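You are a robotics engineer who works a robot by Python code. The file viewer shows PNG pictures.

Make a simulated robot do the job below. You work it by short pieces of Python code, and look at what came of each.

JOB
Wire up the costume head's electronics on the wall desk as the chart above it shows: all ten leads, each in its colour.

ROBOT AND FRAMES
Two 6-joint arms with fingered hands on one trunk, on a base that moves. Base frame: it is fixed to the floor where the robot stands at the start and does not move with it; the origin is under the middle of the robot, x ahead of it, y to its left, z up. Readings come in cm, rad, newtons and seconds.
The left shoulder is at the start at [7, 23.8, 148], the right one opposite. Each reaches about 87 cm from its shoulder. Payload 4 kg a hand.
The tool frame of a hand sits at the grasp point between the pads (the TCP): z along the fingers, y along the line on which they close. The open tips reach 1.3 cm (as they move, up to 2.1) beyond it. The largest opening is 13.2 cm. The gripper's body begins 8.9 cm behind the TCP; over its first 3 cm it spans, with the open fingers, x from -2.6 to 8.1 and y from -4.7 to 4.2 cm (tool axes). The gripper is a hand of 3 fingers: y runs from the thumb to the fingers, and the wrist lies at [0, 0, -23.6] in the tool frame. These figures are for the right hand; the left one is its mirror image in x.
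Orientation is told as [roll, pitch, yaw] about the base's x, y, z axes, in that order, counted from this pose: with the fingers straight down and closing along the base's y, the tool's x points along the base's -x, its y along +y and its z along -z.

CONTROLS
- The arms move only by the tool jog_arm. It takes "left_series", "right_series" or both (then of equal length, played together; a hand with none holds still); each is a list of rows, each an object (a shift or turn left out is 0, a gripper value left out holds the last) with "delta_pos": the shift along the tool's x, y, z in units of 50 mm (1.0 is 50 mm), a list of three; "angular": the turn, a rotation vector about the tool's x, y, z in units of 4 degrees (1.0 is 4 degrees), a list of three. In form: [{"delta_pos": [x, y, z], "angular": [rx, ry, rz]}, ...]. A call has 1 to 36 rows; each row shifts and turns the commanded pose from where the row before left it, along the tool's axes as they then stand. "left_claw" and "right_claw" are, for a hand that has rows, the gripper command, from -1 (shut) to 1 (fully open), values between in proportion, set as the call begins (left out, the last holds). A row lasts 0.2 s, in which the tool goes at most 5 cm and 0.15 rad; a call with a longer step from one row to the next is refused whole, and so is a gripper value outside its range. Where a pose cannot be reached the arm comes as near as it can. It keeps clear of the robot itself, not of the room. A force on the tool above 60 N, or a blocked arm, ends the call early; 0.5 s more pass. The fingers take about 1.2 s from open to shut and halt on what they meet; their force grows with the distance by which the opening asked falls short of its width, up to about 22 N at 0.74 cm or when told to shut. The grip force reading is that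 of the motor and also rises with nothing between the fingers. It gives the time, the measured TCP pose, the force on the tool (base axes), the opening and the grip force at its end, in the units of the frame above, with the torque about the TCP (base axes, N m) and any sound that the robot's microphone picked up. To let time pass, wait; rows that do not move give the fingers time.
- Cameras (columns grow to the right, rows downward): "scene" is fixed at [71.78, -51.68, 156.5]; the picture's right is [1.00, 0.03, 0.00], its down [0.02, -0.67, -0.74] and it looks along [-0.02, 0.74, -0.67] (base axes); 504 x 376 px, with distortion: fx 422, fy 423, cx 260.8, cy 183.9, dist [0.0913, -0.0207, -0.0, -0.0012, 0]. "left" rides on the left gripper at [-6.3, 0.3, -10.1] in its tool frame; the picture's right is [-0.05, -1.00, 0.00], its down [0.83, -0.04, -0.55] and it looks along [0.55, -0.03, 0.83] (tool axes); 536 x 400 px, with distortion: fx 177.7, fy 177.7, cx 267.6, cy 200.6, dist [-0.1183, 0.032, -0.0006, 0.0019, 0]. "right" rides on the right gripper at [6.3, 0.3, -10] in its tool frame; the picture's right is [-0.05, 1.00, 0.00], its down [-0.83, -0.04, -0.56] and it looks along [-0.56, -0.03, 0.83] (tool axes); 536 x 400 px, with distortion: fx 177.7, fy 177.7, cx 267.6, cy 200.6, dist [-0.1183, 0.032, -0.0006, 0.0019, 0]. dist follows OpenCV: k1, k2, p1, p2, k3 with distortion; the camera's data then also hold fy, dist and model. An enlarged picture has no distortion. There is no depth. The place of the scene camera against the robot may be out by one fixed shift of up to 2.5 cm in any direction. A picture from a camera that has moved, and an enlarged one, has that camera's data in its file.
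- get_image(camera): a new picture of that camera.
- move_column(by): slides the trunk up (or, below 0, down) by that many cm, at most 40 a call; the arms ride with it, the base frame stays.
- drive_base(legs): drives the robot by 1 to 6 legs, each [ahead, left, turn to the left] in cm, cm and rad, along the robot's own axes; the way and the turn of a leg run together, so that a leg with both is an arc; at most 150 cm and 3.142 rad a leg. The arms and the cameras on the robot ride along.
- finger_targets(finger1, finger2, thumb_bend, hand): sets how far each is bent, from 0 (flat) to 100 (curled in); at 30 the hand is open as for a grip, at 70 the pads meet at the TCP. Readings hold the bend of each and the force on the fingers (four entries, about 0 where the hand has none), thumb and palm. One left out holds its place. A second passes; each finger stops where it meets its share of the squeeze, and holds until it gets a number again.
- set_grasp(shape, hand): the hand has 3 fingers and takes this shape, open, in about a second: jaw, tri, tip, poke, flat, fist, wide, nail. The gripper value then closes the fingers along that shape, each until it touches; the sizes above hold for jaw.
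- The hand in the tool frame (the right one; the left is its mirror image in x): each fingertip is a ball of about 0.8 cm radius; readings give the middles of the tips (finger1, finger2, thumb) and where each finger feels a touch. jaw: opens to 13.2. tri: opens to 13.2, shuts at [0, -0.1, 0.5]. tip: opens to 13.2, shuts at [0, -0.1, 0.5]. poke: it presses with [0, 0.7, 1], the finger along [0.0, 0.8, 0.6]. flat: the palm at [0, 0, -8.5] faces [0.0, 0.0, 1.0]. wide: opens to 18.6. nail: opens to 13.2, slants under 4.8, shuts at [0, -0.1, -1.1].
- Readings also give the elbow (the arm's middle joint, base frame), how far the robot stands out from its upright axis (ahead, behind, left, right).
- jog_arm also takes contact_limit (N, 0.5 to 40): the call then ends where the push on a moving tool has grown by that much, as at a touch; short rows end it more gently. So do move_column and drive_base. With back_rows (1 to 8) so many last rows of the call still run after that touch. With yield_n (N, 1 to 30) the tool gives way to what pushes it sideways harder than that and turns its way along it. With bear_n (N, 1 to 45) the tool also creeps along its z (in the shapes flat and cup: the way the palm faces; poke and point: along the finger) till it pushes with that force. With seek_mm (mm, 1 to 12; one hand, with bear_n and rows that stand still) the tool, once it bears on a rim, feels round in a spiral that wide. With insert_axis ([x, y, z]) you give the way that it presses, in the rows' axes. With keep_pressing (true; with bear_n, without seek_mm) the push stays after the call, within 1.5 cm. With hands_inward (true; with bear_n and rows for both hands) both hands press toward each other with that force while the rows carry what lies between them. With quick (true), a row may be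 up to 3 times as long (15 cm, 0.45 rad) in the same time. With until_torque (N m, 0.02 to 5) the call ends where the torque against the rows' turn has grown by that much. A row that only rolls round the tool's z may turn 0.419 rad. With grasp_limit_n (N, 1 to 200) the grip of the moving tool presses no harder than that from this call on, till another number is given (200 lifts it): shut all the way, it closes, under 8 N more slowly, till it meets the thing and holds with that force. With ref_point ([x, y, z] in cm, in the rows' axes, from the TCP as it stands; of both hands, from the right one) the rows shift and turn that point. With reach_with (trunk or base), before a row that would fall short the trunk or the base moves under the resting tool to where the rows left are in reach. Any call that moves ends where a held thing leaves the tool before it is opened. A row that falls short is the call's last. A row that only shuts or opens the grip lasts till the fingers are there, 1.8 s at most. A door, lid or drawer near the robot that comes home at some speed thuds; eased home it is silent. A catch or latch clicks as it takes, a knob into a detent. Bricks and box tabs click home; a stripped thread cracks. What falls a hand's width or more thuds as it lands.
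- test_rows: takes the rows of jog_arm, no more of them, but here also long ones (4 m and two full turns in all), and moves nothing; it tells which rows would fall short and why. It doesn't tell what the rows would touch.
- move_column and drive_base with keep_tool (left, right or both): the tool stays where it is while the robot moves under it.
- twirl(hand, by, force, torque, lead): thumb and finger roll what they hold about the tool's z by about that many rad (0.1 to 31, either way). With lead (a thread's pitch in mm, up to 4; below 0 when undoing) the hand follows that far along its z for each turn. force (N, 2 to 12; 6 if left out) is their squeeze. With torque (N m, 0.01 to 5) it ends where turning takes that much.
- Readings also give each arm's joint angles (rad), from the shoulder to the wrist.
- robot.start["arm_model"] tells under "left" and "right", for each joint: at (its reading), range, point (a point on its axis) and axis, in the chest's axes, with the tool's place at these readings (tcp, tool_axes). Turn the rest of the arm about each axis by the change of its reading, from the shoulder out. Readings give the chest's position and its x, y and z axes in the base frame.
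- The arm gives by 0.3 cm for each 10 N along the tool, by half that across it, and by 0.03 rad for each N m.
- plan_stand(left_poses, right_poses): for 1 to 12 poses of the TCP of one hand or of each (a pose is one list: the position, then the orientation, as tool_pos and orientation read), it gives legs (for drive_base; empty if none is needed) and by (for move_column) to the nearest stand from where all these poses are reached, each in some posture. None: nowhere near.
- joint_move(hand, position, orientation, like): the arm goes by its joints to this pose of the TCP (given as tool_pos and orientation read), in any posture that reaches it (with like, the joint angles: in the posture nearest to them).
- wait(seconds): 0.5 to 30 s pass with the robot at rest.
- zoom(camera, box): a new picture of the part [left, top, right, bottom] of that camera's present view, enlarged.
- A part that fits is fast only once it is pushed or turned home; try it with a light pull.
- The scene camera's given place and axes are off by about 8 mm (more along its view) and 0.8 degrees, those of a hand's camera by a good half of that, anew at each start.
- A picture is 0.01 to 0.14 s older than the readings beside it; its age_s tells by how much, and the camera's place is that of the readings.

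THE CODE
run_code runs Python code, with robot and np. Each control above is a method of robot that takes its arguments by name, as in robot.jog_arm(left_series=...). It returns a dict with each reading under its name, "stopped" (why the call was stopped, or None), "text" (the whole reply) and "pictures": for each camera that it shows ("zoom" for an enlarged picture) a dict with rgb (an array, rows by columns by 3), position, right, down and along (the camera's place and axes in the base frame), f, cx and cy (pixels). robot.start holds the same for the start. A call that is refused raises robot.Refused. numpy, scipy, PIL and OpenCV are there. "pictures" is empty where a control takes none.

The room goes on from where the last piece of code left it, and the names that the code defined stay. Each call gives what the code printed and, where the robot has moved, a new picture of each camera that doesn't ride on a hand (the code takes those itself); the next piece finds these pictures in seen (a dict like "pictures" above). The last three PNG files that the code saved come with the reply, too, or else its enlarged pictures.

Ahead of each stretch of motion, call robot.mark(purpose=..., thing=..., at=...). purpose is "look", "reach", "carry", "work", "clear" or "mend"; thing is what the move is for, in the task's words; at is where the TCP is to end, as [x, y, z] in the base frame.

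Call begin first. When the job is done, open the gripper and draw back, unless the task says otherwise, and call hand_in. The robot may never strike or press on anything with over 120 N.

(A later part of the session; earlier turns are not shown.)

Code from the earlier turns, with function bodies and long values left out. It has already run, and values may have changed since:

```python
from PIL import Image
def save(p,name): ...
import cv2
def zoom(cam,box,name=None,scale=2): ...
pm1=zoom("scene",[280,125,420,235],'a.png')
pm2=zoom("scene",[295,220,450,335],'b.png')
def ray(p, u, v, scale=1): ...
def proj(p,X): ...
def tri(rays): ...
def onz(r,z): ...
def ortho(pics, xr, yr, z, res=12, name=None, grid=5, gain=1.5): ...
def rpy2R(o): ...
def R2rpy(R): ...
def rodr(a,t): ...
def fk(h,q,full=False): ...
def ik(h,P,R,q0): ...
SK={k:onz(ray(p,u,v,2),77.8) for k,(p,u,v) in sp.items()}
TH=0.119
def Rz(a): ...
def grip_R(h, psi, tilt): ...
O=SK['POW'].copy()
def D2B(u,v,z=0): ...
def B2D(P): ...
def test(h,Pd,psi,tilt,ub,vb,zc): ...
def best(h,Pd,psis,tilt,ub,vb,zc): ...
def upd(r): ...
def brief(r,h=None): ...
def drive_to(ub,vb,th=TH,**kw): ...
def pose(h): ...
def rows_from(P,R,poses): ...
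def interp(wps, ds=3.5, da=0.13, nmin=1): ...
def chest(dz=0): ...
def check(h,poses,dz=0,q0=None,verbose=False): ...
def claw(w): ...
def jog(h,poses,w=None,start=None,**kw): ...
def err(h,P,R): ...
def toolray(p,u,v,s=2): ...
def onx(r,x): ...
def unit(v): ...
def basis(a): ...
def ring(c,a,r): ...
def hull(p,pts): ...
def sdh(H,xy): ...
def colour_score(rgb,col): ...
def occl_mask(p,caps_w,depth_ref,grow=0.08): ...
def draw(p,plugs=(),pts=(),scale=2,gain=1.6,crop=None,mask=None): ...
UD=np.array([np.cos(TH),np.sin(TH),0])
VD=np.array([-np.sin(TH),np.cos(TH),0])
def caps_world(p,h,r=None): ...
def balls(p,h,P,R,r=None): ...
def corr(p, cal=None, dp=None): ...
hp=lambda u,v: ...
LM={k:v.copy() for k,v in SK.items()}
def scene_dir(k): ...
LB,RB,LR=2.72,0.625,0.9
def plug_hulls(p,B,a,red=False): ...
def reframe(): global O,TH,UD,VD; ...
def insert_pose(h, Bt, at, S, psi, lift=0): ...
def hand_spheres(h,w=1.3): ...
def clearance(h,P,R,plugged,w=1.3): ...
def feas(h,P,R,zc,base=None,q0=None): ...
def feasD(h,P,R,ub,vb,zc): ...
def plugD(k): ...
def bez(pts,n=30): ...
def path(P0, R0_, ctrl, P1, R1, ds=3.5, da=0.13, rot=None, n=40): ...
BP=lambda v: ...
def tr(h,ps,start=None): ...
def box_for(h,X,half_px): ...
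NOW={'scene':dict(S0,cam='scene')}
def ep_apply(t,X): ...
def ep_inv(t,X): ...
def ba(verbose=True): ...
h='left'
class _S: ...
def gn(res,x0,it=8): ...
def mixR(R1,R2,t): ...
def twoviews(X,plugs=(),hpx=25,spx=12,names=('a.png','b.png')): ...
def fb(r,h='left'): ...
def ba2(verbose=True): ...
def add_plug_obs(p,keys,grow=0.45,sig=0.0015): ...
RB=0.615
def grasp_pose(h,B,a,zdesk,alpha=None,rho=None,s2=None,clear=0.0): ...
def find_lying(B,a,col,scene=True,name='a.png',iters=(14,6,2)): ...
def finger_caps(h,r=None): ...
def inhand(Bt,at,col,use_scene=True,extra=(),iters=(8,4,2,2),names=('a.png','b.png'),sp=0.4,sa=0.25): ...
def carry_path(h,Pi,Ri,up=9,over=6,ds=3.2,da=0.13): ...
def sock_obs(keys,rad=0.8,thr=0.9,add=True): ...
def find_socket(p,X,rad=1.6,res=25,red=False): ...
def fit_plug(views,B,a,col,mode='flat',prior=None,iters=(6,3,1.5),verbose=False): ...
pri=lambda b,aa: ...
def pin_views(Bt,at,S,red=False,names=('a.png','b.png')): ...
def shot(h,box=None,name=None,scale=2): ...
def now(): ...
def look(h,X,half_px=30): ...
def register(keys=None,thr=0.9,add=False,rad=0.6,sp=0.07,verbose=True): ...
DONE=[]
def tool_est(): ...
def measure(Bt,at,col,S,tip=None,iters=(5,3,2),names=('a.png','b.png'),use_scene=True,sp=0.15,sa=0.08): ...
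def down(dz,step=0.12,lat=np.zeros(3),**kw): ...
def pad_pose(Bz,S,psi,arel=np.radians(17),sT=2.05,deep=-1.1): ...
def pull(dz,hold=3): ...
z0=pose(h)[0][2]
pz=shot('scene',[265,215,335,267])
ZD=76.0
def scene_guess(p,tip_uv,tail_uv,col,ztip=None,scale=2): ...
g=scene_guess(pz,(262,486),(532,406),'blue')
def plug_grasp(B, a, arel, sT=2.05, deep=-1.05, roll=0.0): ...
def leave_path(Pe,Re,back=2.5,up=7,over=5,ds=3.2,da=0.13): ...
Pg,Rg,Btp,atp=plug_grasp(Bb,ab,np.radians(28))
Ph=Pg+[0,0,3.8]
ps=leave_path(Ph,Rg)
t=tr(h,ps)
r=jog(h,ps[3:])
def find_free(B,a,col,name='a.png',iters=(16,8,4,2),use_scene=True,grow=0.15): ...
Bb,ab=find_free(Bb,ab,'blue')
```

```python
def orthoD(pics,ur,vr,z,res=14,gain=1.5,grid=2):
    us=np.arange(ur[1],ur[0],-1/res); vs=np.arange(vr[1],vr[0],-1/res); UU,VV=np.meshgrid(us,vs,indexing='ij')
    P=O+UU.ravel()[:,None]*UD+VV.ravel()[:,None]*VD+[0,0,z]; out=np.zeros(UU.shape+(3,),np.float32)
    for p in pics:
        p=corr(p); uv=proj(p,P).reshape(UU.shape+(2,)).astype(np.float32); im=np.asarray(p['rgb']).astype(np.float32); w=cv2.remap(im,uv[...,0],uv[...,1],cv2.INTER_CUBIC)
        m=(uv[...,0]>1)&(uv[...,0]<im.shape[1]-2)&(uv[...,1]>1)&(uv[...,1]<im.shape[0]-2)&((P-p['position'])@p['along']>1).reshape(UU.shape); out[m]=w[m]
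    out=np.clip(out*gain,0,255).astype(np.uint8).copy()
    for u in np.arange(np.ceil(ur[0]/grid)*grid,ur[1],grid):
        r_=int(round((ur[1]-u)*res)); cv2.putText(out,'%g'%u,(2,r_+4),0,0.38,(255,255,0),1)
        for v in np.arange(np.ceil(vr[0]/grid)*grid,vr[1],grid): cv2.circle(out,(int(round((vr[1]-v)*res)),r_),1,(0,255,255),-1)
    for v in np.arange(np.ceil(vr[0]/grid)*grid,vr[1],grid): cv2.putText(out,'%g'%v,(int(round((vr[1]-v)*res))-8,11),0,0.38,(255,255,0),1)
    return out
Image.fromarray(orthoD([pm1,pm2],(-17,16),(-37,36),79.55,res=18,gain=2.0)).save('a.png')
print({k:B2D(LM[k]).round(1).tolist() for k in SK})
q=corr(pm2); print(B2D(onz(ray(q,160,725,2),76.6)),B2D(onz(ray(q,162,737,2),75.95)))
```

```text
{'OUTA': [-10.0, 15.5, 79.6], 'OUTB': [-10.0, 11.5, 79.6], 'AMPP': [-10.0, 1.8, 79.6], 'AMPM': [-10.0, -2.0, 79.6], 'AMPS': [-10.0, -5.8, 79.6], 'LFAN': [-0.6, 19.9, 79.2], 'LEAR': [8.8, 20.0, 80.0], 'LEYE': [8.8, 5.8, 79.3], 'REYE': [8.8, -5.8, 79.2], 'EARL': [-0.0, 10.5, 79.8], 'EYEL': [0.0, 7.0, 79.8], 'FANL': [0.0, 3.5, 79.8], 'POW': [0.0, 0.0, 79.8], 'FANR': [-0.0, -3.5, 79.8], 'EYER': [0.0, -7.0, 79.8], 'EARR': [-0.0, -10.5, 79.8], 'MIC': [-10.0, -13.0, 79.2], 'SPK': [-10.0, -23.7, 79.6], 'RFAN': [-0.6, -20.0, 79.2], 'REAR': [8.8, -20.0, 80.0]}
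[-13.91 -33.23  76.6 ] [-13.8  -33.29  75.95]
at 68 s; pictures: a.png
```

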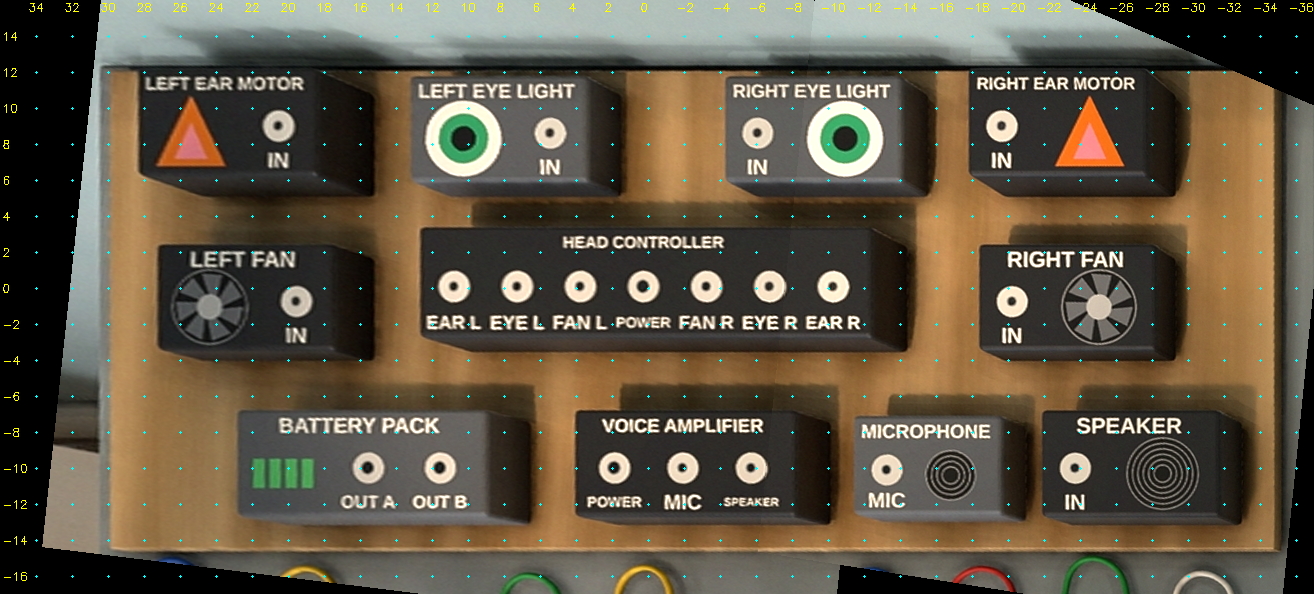

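```python
BOX={'bat':(-12.5,-6.8,8.8,22.7,79.6),'amp':(-12.5,-6.8,-7.9,3.8,79.6),'MIC':(-12.3,-7.1,-19.2,-11.2,79.2),'SPK':(-12.5,-6.8,-31.6,-22,79.6),'ctl':(-2.6,3.2,-12.5,12.5,79.85),
'LFAN':(-3.3,2.4,17.8,27.2,79.2),'RFAN':(-3.3,2.4,-27.2,-17.8,79.2),'LEYE':(6,11.7,3.9,13,79.25),'REYE':(6,11.7,-13,-3.9,79.25),'LEAR':(6.3,12.2,18,28,80),'REAR':(6.3,12.2,-28,-18,80),'board':(-13.9,13.9,-33.3,33.3,76.6),'desk':(-35.5,14,-37,37,75.95),'wall':(14.2,30,-80,80,200)}
def hand_spheres(w=0.7,f2=None):
    y=w/2+0.8; S=[]
    for i,(x,s) in enumerate([(-1.2,1),(1.2,1),(0,-1)]):
        yy=f2 if (i==1 and f2 is not None) else y
        t=np.array([x,s*yy,-1.1]); dip=t+[0,s*2.2,-0.55]; pip=np.array([x,s*(yy+3.3),-4.7]); b=np.array([x,s*2.8,-8.8])
        for a_,b_,rad in [(t,dip,0.8),(dip,pip,0.9),(pip,b,1.05)]:
            for k in np.linspace(0,1,5): S.append([*(a_+(b_-a_)*k),rad])
        S+=[[*dip,0.98],[*pip,1.15]]+[[x+dx,s*(yy-0.45),-0.38,0.1] for dx in (-0.5,0.5)]
    for z in (-10.5,-12.5):
        for y_ in (-1.8,0,1.8): S.append([0,y_,z,2.75])
    for z in (-15,-17,-19,-21): S.append([0,0,z,3.0])
    S+= [[0,0,-23.6,4.2],[-6.6,0,-10.5,1.7],[-6.6,1.5,-10.5,1.7],[-6.6,-1.5,-10.5,1.7],[3.0,0,-12.5,1.3]]
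    return np.array(S)
def clearance(P,R,w=0.7,skip=(),plugs=(),thr=0.6,f2=None,done=None):
    S=hand_spheres(w,f2); Cw=P+S[:,:3]@R.T; C=(Cw-O)@Rz(TH); out={}
    for k,(u0,u1,v0,v1,z) in BOX.items():
        d=np.stack([np.maximum(u0-C[:,0],C[:,0]-u1),np.maximum(v0-C[:,1],C[:,1]-v1),C[:,2]-z],1)
        out[k]=(np.linalg.norm(np.maximum(d,0),axis=1)+np.minimum(d.max(1),0)-S[:,3]).min()
    for k,(B,a) in [(k,(LM[k],np.array([0,0,1.]))) for k in (DONE if done is None else done) if k not in skip]+list(plugs):
        s_=(Cw-B)@a; rr=np.linalg.norm(Cw-B-s_[:,None]*a,axis=1); ds=[]
        for s0,s1,r0 in ((0,LB,RB),(LB,LB+LR,0.35)):
            d=np.stack([rr-r0,np.maximum(s0-s_,s_-s1)],1); ds.append(np.linalg.norm(np.maximum(d,0),axis=1)+np.minimum(d.max(1),0)-S[:,3])
        out['p'+k]=np.min(ds)
    return {k:round(float(v),2) for k,v in out.items() if v<thr}
def goto(Pt,Rt):
    # offset between my registered tool estimate and the raw reading
    P,R=tool_est(); Pm,Rm=pose(h); return Pt+(Pm-P),Rt@R.T@Rm
a2=Rz(np.radians(3))@ab; B2=Bb+ab*2.0-a2*2.0
Pg,Rg,Btp,atp=plug_grasp(B2,a2,np.radians(22),sT=2.0); print(clearance(Pg,Rg,2.4))
Pc,Rc=goto(Pg,Rg); P,R=pose(h)
r=jog(h,interp([(P,R),(Pc+[0,0,2.2],Rc),(Pc,Rc)],ds=0.5,da=0.06),contact_limit=3); fb(r); print(err(h,Pc,Rc))
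if not r['stopped']:
    r=upd(robot.jog_arm(left_series=[{}]*2,left_claw=-1,grasp_limit_n=12)); fb(r)
pa4,ps4=twoviews([Bb-ab*1.5,Bb+ab*4],[],hpx=30)
```

```text
{'amp': 0.33}
t 70.7 stop None P [76.99, 11.89, 76.51] F [-0.1, -0.2, -0.9] w 2.47 gf 0.1 bend [68.0, 68.0, 52.0] ff [0.0, 0.0, 0.1, 0.0, 0.0, 0.0] tips [[-1.21, 2.09, -1.03], [1.18, 2.02, -1.03], [0.0, -2.09, -1.17]] touch None
(array([-0.08,  0.07, -0.3 ]), array([-0., -0., -0.]))
t 72.2 stop None P [76.97, 11.88, 76.52] F [-0.07, 0.06, 0.13] w 0.71 gf 8.5 bend [74.0, 74.0, 90.0] ff [2.6, 3.3, 0.0, 0.0, 6.1, 0.0] tips [[-1.22, 0.92, -1.08], [1.18, 1.03, -1.06], [0.02, -1.47, -1.3]] touch [[-0.82, 0.54, -1.18], [1.01, 0.41, -1.0], [0.14, -0.7, -1.2]]
at 72 s; pictures: scene, a.png, b.png
```

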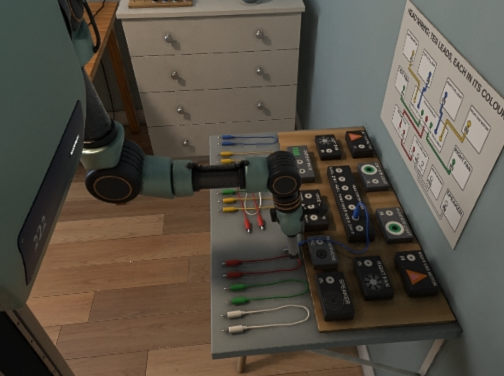

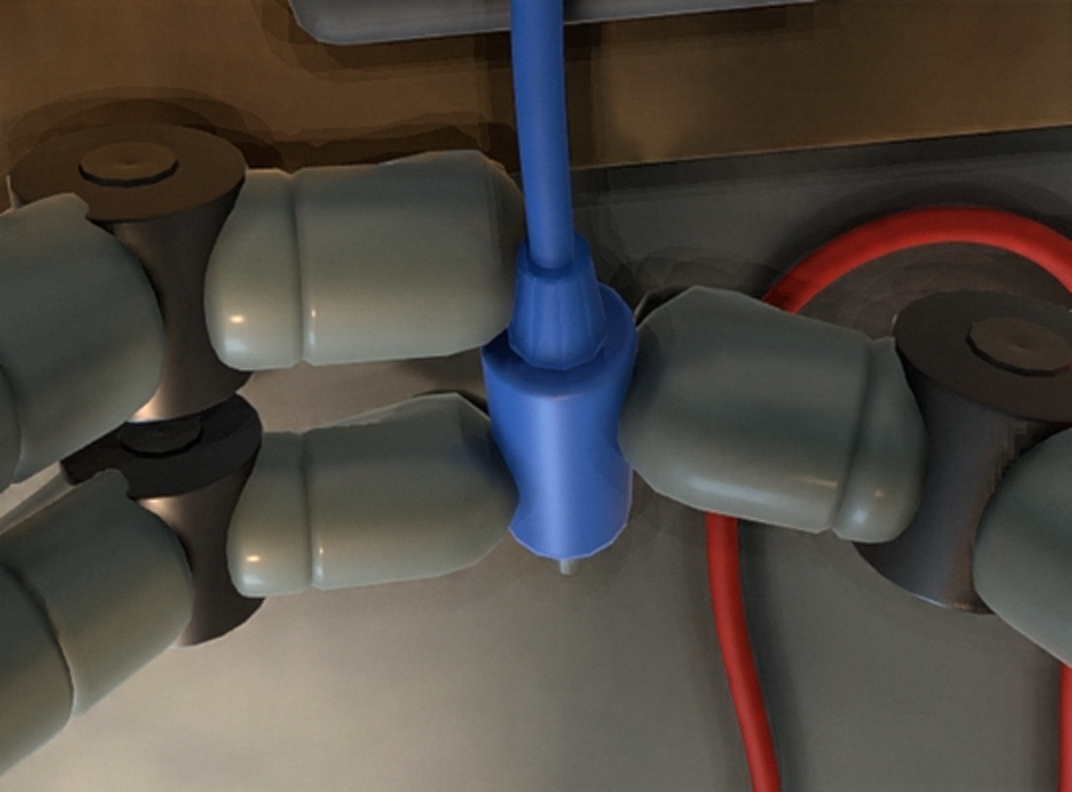

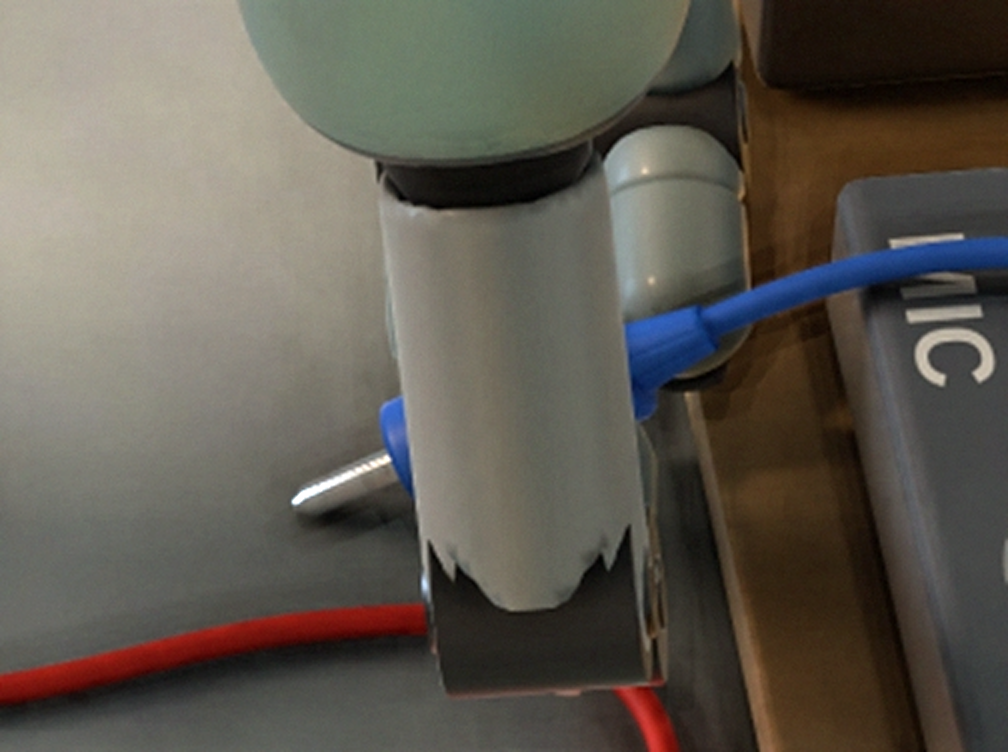

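```python
r=upd(robot.jog_arm(left_series=[{}]*2,left_claw=-1,grasp_limit_n=200)); fb(r)
register(verbose=False); P,R=tool_est()
Bt,at=measure(Btp+[0,0,-0.25],atp,'blue',P+R@Btp-ab*1.4,iters=(10,5,3,2),sp=0.3,sa=0.2); print(np.degrees(np.arcsin(-at[2])))
for d in (-30,-35,-40,-45,-50,-55):
    Pi,Ri=insert_pose(h,Bt,at,LM['REYE'],TH+np.radians(d))
    print(d,clearance(Pi,Ri,0.7),clearance(Pi,Ri,2.0),[(zc,round(feas(h,Pi,Ri,zc)[1],1),round(feas(h,Pi,Ri,zc)[0][3],2)) for zc in (132,128,125,122)])
```

```text
t 72.8 stop None P [76.98, 11.87, 76.54] F [-0.11, -0.09, 0.01] w 0.53 gf 14.7 bend [74.0, 74.0, 89.0] ff [5.8, 7.2, 0.0, 0.0, 13.2, 0.1] tips [[-1.22, 0.92, -1.08], [1.2, 0.91, -1.14], [-0.05, -1.32, -1.23]] touch [[-0.86, 0.38, -1.2], [0.96, 0.36, -1.0], [0.03, -0.67, -1.28]]
pin tip - socket (u,v,z) [ 0.01 -0.6   0.19] axis [0.85 0.01 0.52] e 0.08 tool [ 1.75 -0.39 -0.48] [-0.92  0.12 -0.38]
22.228320704502924
-30 {'REYE': 0.02} {'REYE': 0.09} [(132, np.float64(0.1), np.float64(0.19)), (128, np.float64(0.0), np.float64(0.74)), (125, np.float64(0.0), np.float64(0.92)), (122, np.float64(0.0), np.float64(1.06))]
-35 {'REYE': 0.02} {'REYE': 0.09} [(132, np.float64(1.0), np.float64(0.19)), (128, np.float64(0.0), np.float64(0.58)), (125, np.float64(0.0), np.float64(0.81)), (122, np.float64(0.0), np.float64(0.96))]
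-40 {'REYE': 0.02} {'REYE': 0.09} [(132, np.float64(1.8), np.float64(0.19)), (128, np.float64(0.0), np.float64(0.19)), (125, np.float64(0.0), np.float64(0.65)), (122, np.float64(0.0), np.float64(0.84))]
-45 {'REYE': 0.02} {'REYE': 0.09} [(132, np.float64(2.7), np.float64(0.19)), (128, np.float64(1.0), np.float64(0.19)), (125, np.float64(0.0), np.float64(0.39)), (122, np.float64(0.0), np.float64(0.68))]
-50 {'REYE': 0.02} {'REYE': 0.09} [(132, np.float64(3.6), np.float64(0.19)), (128, np.float64(1.9), np.float64(0.19)), (125, np.float64(0.8), np.float64(0.19)), (122, np.float64(0.0), np.float64(0.43))]
-55 {'REYE': 0.02} {'REYE': 0.09} [(132, np.float64(4.5), np.float64(0.19)), (128, np.float64(2.9), np.float64(0.19)), (125, np.float64(1.8), np.float64(0.19)), (122, np.float64(0.7), np.float64(0.19))]
at 73 s; pictures: scene, a.png
```

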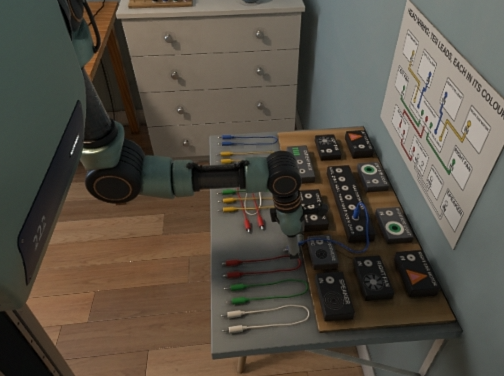

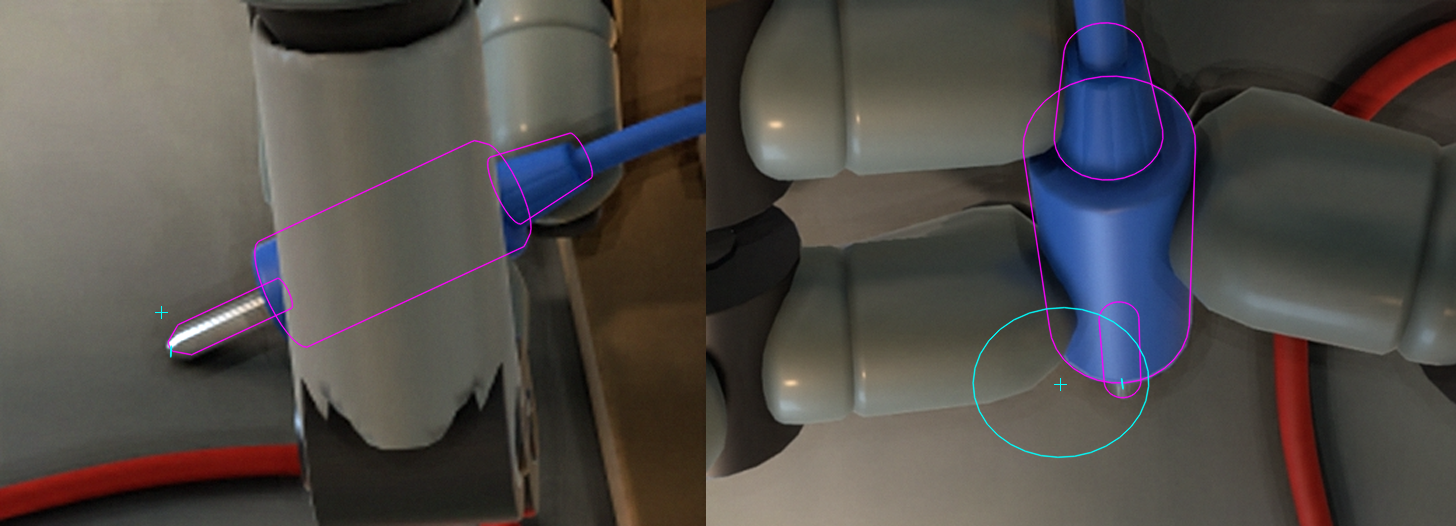

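```python
psi=TH+np.radians(-30); print(clearance(*insert_pose(h,Bt,at,LM['REYE'],psi),2.0,thr=1.5))
Pi,Ri=insert_pose(h,Bt,at,LM['REYE'],psi,lift=1.4+0.7); P,R=pose(h)
Pm_=D2B(-4,-12,91); Rm_=mixR(R,Ri,0.8)
ps=path(P,R,[P+[0,0,9]-UD*1.0],Pm_,Rm_,ds=3.0,rot=[(0.2,mixR(R,Ri,0.08))]); print(len(ps),check(h,ps)); t=tr(h,ps); print(t)
robot.mark(purpose='carry',thing='blue lead, second plug to RIGHT EYE LIGHT',at=(Pi-[0,0,2.1]).tolist())
if 'short' not in t:
    r=jog(h,ps); fb(r)
    r=upd(robot.move_column(by=-7,keep_tool='left')); fb(r)
    P,R=pose(h); ps=path(P,R,[Pi+[0,0,6]],Pi,Ri,ds=2.5,rot=[(0.7,Ri)]); print(check(h,ps),tr(h,ps),[clearance(p,r_) for p,r_ in ps])
    pz=shot('scene',[265,140,425,260]); Image.fromarray(draw(corr(pz),gain=1.8,scale=1.5)).save('b.png')
```

```text
{'ctl': 0.87, 'REYE': 0.09, 'pEYER': 0.73}
8 (np.float64(0.0), np.float64(0.503), np.float64(0.16), array([-0.11,  0.38,  0.  ,  1.73,  0.87, -0.73,  0.89]))
every row is in reach
t 74.9 stop None P [88.2, 13.55, 91.23] F [-0.2, 0.3, -0.1] w 0.39 gf 15.4 bend [74.0, 74.0, 89.0] ff [7.4, 7.3, 0.0, 0.0, 14.5, 0.0] tips [[-1.22, 0.84, -1.17], [1.2, 0.91, -1.14], [-0.05, -1.32, -1.23]] touch [[-0.88, 0.4, -1.32], [1.07, 0.36, -0.88], [0.16, -0.65, -1.18]]
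t 76.8 stop None P [88.06, 13.53, 91.17] F [0.5, -0.1, -0.1] w 0.39 gf 15.1 bend [74.0, 74.0, 89.0] ff [7.5, 7.2, 0.0, 0.0, 14.4, 0.0] tips [[-1.22, 0.84, -1.17], [1.2, 0.91, -1.14], [-0.05, -1.32, -1.23]] touch [[-0.94, 0.42, -1.32], [0.96, 0.38, -0.93], [0.06, -0.73, -1.26]]
(np.float64(0.0), np.float64(0.683), np.float64(0.22), array([ 0.43,  0.35,  0.  ,  0.84,  1.61, -0.72, -0.09])) every row is in reach [{}, {}, {}, {}, {}, {}, {}, {}]
at 77 s; pictures: scene, b.png
```

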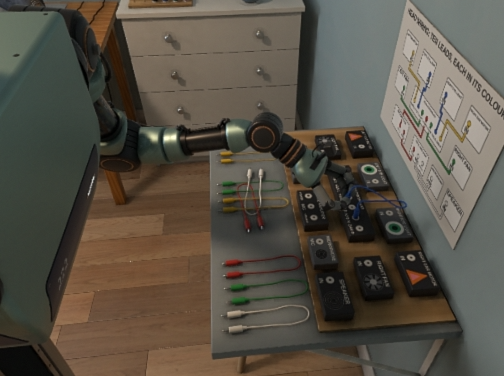

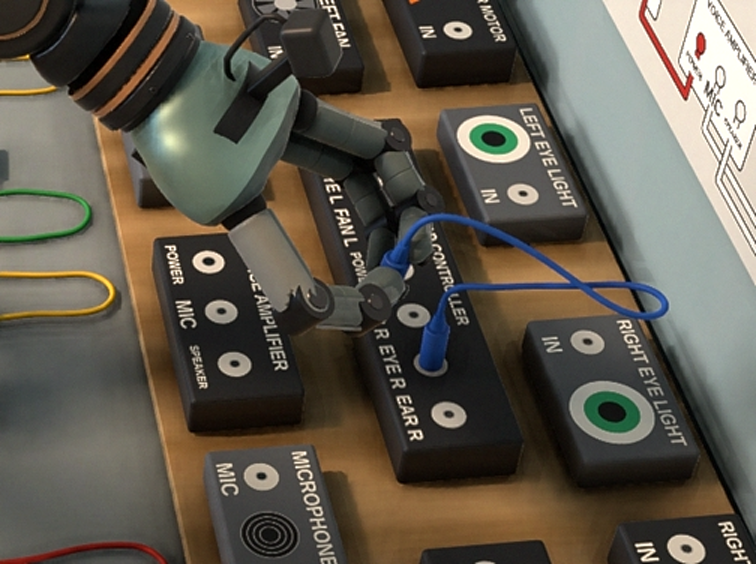

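```python
r=jog(h,ps); fb(r)
register(add=True); Bt,at=measure(Bt,at,'blue',LM['REYE'],iters=(8,4,2))
pz=shot('scene',[265,140,425,260]); Image.fromarray(draw(corr(pz),gain=1.8,scale=1.5)).save('b.png')
```

```text
t 78.8 stop None P [101.3, 20.96, 82.85] F [0.2, -0.5, 0.2] w 0.39 gf 15.4 bend [74.0, 74.0, 90.0] ff [7.4, 7.4, 0.0, 0.1, 14.5, 0.0] tips [[-1.22, 0.84, -1.17], [1.2, 0.91, -1.14], [-0.05, -1.32, -1.23]] touch [[-0.93, 0.44, -1.31], [0.99, 0.45, -0.91], [0.13, -0.7, -1.19]]
reg {'RFAN': [0.0, 0.16], 'REAR': [-0.02, 0.12]} dp [ 0.   -0.05  0.05]
pin tip - socket (u,v,z) [ 0.4  -0.22  0.78] axis [-0.04  0.06  1.  ] e 0.08 tool [ 1.71 -0.45 -0.34] [-0.89  0.15 -0.44]
at 79 s; pictures: scene, a.png, b.png
```

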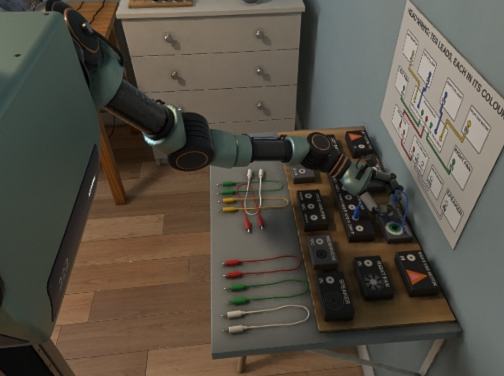

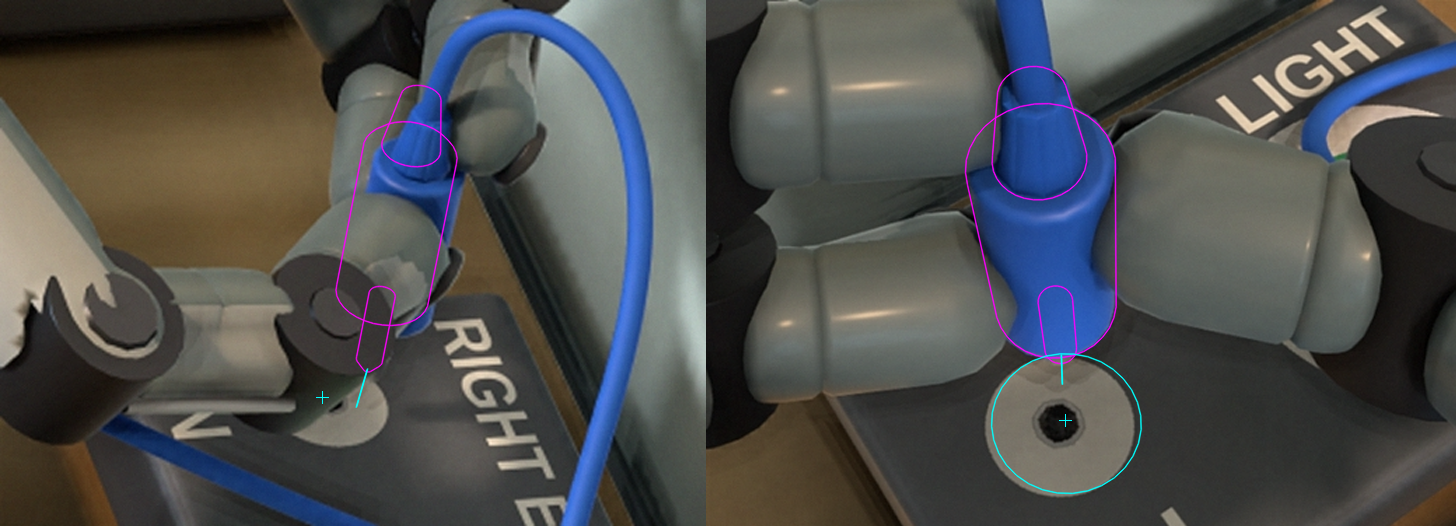

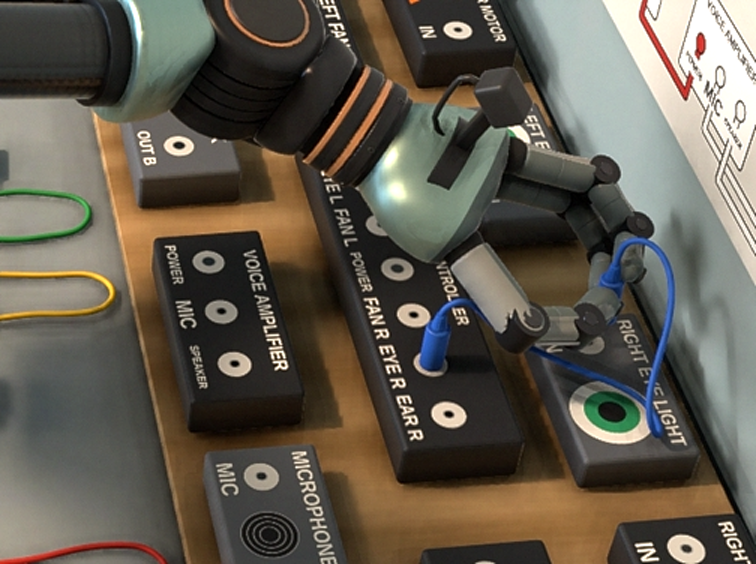

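```python
for box in ([280,125,420,235],[350,190,420,242],[370,200,405,226],[330,200,380,238],[340,212,372,236]):
    p=shot('scene',box); q=corr(p); o={}
    for k in ('REYE','EARR','FANR','AMPS','OUTB','RFAN'):
        f=find_socket(q,LM[k],0.5)
        if f and f[2]>0.8: o[k]=((f[0]-LM[k])[:2].round(2).tolist(),round(f[2],2))
    print(box,p['position'],p['along']*100,p['f'],p['cx'],p['cy'],o)
print({k:(find_socket(corr(pm1),LM[k],0.5)[0]-LM[k])[:2].round(2).tolist() for k in ('REYE','EARR','FANR','AMPS','OUTB')})
```

```text
[280, 125, 420, 235] [ 71.78 -51.68 156.5 ] [ -1.91  73.89 -67.35] 1449.9 -51.6 201.4 {'EARR': ([0.0, 0.02], 0.99), 'FANR': ([0.0, -0.0], 0.98), 'AMPS': ([0.01, 0.0], 0.99), 'OUTB': ([-0.01, -0.02], 0.89)}
[350, 190, 420, 242] [ 71.78 -51.68 156.5 ] [ -1.91  73.89 -67.35] 3076.5 -645.6 -44.2 {'EARR': ([0.01, -0.02], 0.98)}
[370, 200, 405, 226] [ 71.78 -51.68 156.5 ] [ -1.91  73.89 -67.35] 6153.0 -1581.3 -231.8 {}
[330, 200, 380, 238] [ 71.78 -51.68 156.5 ] [ -1.91  73.89 -67.35] 4198.2 -680.7 -159.0 {'EARR': ([0.01, -0.04], 0.98), 'FANR': ([0.01, -0.06], 0.97)}
[340, 212, 372, 236] [ 71.78 -51.68 156.5 ] [ -1.91  73.89 -67.35] 6629.5 -1236.6 -437.4 {'EARR': ([0.01, -0.05], 0.98)}
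{'REYE': [-0.0, -0.0], 'EARR': [0.0, 0.02], 'FANR': [-0.0, 0.0], 'AMPS': [0.0, 0.01], 'OUTB': [-0.01, -0.02]}
at 79 s; pictures: 319_zoom.png, 320_zoom.png, 321_zoom.png
```

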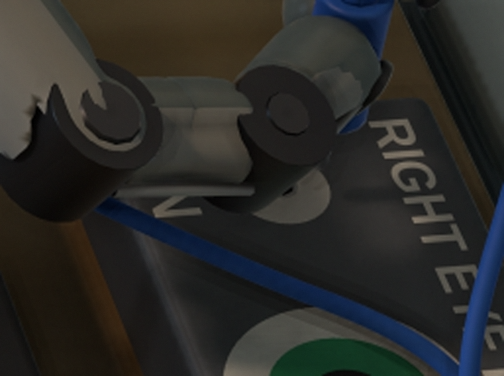

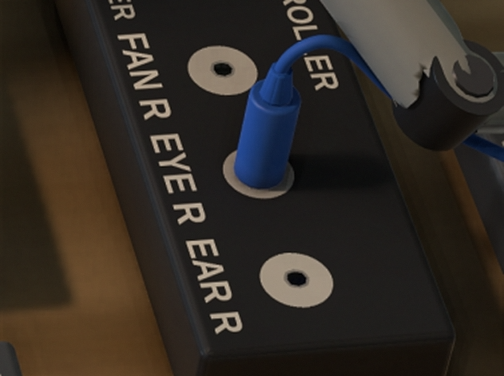

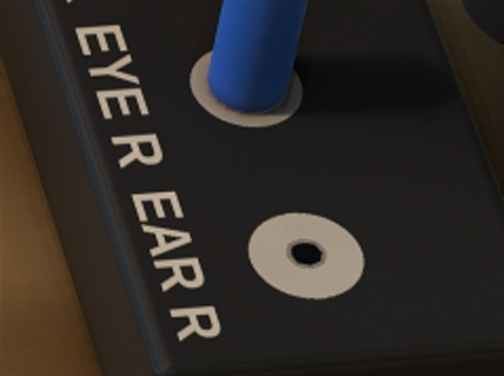

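```python
for k,cx,cy in (('RFAN',367,264),('REAR',412,257),('LEAR',362,146),('OUTA',302,161),('SPK',329,280)):
    o=[]
    for hw in (70,42,30,20,14):
        for dx in (0,):
            p=shot('scene',[cx-hw,int(cy-hw*0.746),min(504,cx+hw),int(cy+hw*0.746)]); f=find_socket(corr(p),LM[k],0.5); o.append((hw,(f[0]-LM[k])[:2].round(2).tolist()) if f and f[2]>0.8 else None)
    print(k,o)
p=shot('scene',[370,200,405,226]); print(proj(corr(p),LM['REYE']))
Image.fromarray(draw(corr(p),pts=[LM['REYE'],ring(LM['REYE'],[0,0,1],0.86)],gain=2.0,scale=1.5)).save('a.png')
```

```text
RFAN [(70, [0.01, 0.01]), (42, [0.02, -0.01]), (30, [0.02, -0.02]), (20, [0.03, -0.02]), (14, [0.03, -0.03])]
REAR [(70, [0.0, 0.01]), (42, [0.01, -0.02]), (30, [0.02, -0.02]), (20, [0.02, -0.03]), (14, [0.02, -0.03])]
LEAR [(70, [0.0, 0.02]), (42, [0.02, -0.01]), (30, [0.01, -0.04]), (20, [0.02, -0.03]), (14, [0.02, -0.05])]
OUTA [None, None, None, None, None]
SPK [(70, [-0.01, -0.0]), (42, [0.01, -0.03]), (30, [0.01, -0.03]), (20, [0.01, -0.03]), (14, [0.01, -0.04])]
[[276.99 183.57]]
at 79 s; pictures: a.png
```

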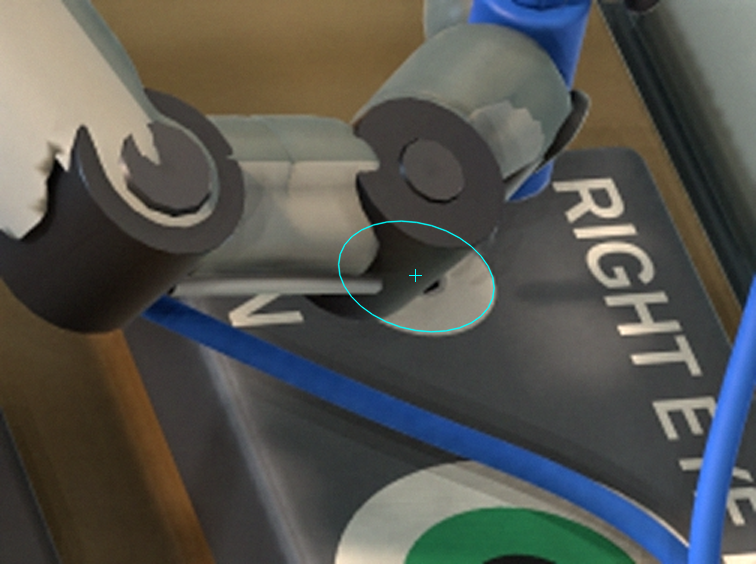

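```python
_corr0=corr
def corr(p,cal=None,dp=None):
    q=_corr0(p,cal,dp); q['cx']=q['raw']['cx']-0.5; q['cy']=q['raw']['cy']-0.5; return q
s=ba2()
def measure(Bt,at,col,S,tip=None,iters=(6,3,2),names=('a.png','b.png'),use_scene=True,sp=0.15,sa=0.08,key=None):
    P,R=tool_est(); B,a=P+R@Bt,R@at; B0,a0=B.copy(),a.copy()
    ps_=look('scene',[B-a*1.5,B+a*3.8,S-VD,S+VD*0.5],5); pa=look('left',[B-a*1.5,B+a*3.8,S-UD],10)
    qa,qs=corr(pa,dp=NOW['dp']),corr(ps_); caps=[(P+R@x,P+R@y,r_) for x,y,r_ in finger_caps('left')]
    views=[(q,occl_mask(q,caps,np.linalg.norm(B+a*2-q['position'])+dd,g)) for q,dd,g in (((qa,1.5,0.22),(qs,-0.2,0.25)) if use_scene else ((qa,1.5,0.22),))]
    lp=0.675 if col=='red' else 1.225
    def pri(b,aa):
        o=[(b+aa*2.2-B0-a0*2.2)/sp,(aa-a0)/sa]
        if tip is not None: tr_=ray(qs,*tip,1.4); o.append(np.cross(b-aa*lp-tr_[0],tr_[1])*35)
        return np.concatenate(o)
    B,a,e=fit_plug(views,B,a,col,mode='free',iters=iters,prior=pri)
    S2=S
    f=find_socket(qa,S,0.5)
    if f and f[2]>0.8: S2=f[0]; print('socket seen, off',(Rz(-TH)@(S2-S))[:2],round(f[2],2))
    T=B-a*(0.95 if col=='red' else 1.4); d=Rz(-TH)@(T-S2); NOW['S']=S2; NOW['d']=d
    print('pin tip - socket (u,v,z)',d,'axis',Rz(-TH)@a,'e %.2f'%e,'tool',R.T@(B-P),R.T@a)
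    if names:
        drop=np.array([T,[T[0],T[1],S[2]]])
        ims=[draw(qs,[(B,a,col=='red')],pts=[S,drop],gain=2.0,scale=1.4),draw(qa,[(B,a,col=='red')],pts=[S,drop,ring(S,[0,0,1],0.86)],gain=1.5,scale=1.4)]
        Image.fromarray(np.hstack([ims[0],ims[1][:ims[0].shape[0]]])).save(names[0])
    return R.T@(B-P),R.T@a
register(); Bt,at=measure(np.array([1.75,-0.39,-0.48]),unit([-0.92,0.12,-0.38]),'blue',LM['REYE'],iters=(8,4,2,2))
```

```text
scene [-1.07  0.23 -0.63] [-8.9  6.6 -0.5] sd [0.27 0.18 0.18] [1.4 2.9 1.7]
right [-0.03 -0.13 -0.39] [ 2.4 -2.8  4.9] sd [0.07 0.06 0.08] [2.  3.4 5.1]
left [0.64 0.37 0.53] [0.7 0.9 4.4] sd [0.07 0.08 0.05] [0.9 2.8 1.7]
{'LEAR': (79.95, 0.21), 'LEYE': (79.24, 0.1), 'LFAN': (79.23, 0.21), 'MIC': (79.21, 0.08), 'REAR': (80.01, 0.1), 'REYE': (79.23, 0.1), 'RFAN': (79.18, 0.09), 'SPK': (79.57, 0.09), 'amp': (79.6, 0.08), 'bat': (79.59, 0.11), 'ctl': (79.84, 0.12), 'plug': (76.65, 0.06)}
rms 0.56 max 2.9 dp max [0.05 0.09 0.06] EPT {0: array([-0.09, -0.04,  1.8 ])}
big [(('d', 'rR1'), -2.8), (('d', 'rR2'), -2.9)]
reg {'RFAN': [-0.0, 0.09], 'REAR': [-0.02, 0.09]} dp [ 0.   -0.03  0.03]
socket seen, off [-0.01  0.06] 0.89
pin tip - socket (u,v,z) [ 0.45 -0.32  0.63] axis [-0.03  0.04  1.  ] e 0.17 tool [ 1.79 -0.46 -0.21] [-0.9   0.14 -0.42]
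at 79 s; pictures: a.png
```

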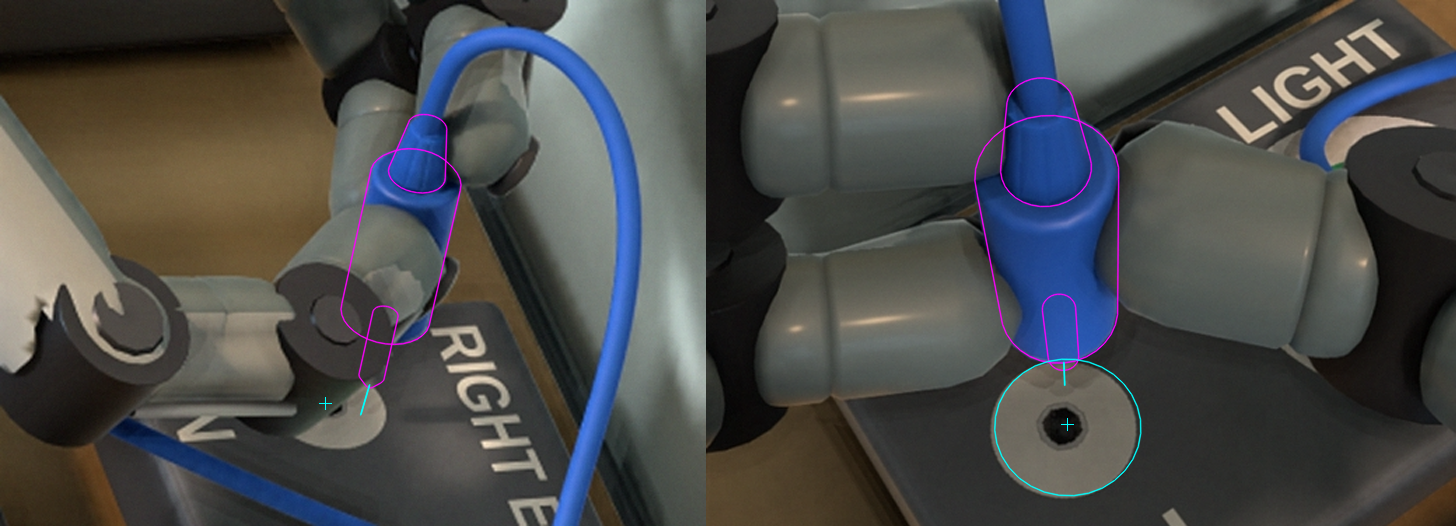

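```python
def align(Bt,at,S,psi,gap=0.25,red=False):
    Pi,Ri=insert_pose(h,Bt,at,S,psi,lift=(0.95 if red else 1.4)+gap); Pc,Rc=goto(Pi,Ri); P,R=pose(h)
    return jog(h,interp([(P,R),(Pc,Rc)],ds=0.35,da=0.04,nmin=2),contact_limit=4)
r=align(Bt,at,NOW['S'],psi); fb(r)
register(); Bt,at=measure(Bt,at,'blue',LM['REYE'])
```

```text
t 79.5 stop None P [100.97, 21.03, 82.4] F [0.9, -0.2, 0.6] w 0.39 gf 16.6 bend [74.0, 74.0, 90.0] ff [7.4, 7.3, 0.1, 0.0, 14.5, 0.0] tips [[-1.22, 0.84, -1.17], [1.2, 0.91, -1.14], [-0.05, -1.32, -1.23]] touch [[-0.86, 0.38, -1.31], [1.01, 0.45, -0.95], [0.09, -0.72, -1.2]]
reg {'REAR': [-0.1, 0.16]} dp [ 0.04 -0.03  0.07]
pin tip - socket (u,v,z) [-0.02 -0.05  0.17] axis [ 0.01 -0.01  1.  ] e 0.17 tool [ 1.81 -0.45 -0.2 ] [-0.9   0.14 -0.41]
at 80 s; pictures: scene, a.png
```

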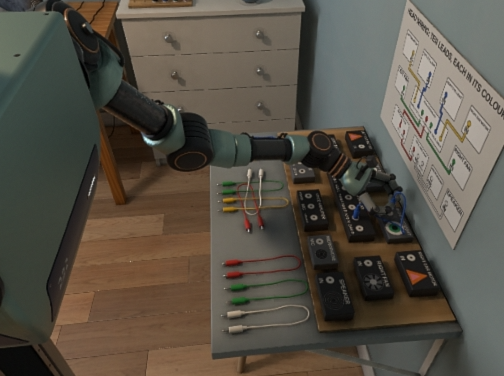

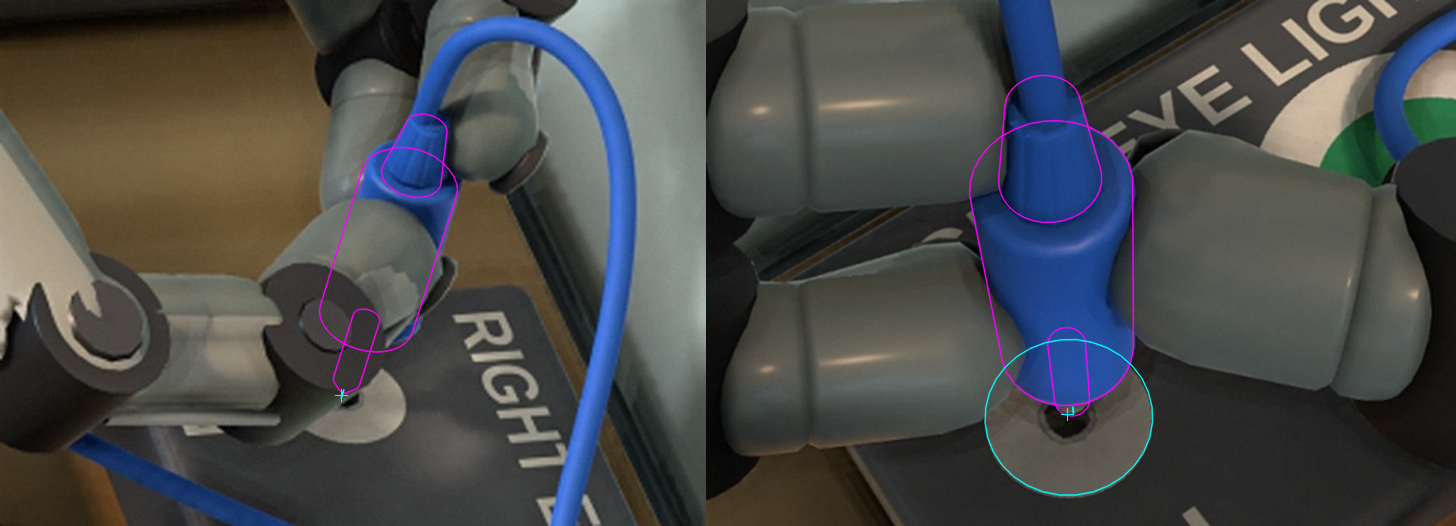

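```python
def heard(r): return [l for l in r['text'].split('\n') if l.startswith('heard')]
robot.mark(purpose='work',thing='blue plug into RIGHT EYE LIGHT',at=(pose(h)[0]-[0,0,1.6]).tolist())
z0=pose(h)[0][2]
r=down(0.8,step=0.2,lat=VD*0.04,contact_limit=4); fb(r); print('dz',z0-pose(h)[0][2])
if not r['stopped']:
    r=down(2.0,step=0.2,contact_limit=18); fb(r); print('dz',z0-pose(h)[0][2])
register(); Bt,at=measure(Bt,at,'blue',LM['REYE'])
```

```text
t 80.6 stop None P [101.0, 20.99, 81.72] F [0.9, 0.4, 3.8] w 0.38 gf 22.1 bend [74.0, 74.0, 89.0] ff [10.0, 12.1, 0.1, 0.1, 21.0, 0.0] tips [[-1.22, 0.84, -1.17], [1.2, 0.95, -1.02], [-0.01, -1.14, -1.28]] touch [[-0.94, 0.36, -1.26], [1.18, 0.4, -0.84], [0.12, -0.62, -1.08]]
dz 0.6800000000000068
t 82.9 stop None P [100.95, 20.99, 80.61] F [1.5, 1.0, 15.7] w 0.39 gf 22.2 bend [74.0, 74.0, 89.0] ff [14.7, 13.8, 0.1, 0.0, 23.2, 0.0] tips [[-1.22, 0.84, -1.17], [1.27, 0.87, -1.11], [-0.01, -1.14, -1.28]] touch [[-0.76, 0.47, -1.23], [1.01, 0.39, -0.82], [0.13, -0.56, -1.08]]
  >> ['heard: snap']
dz 1.7900000000000063
reg {'REAR': [-0.08, 0.03]} dp [0.05 0.01 0.02]
pin tip - socket (u,v,z) [ 0.03  0.06 -1.5 ] axis [-0. -0.  1.] e 0.09 tool [ 1.75 -0.38 -0.27] [-0.9   0.14 -0.42]
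at 83 s; pictures: scene, a.png
```

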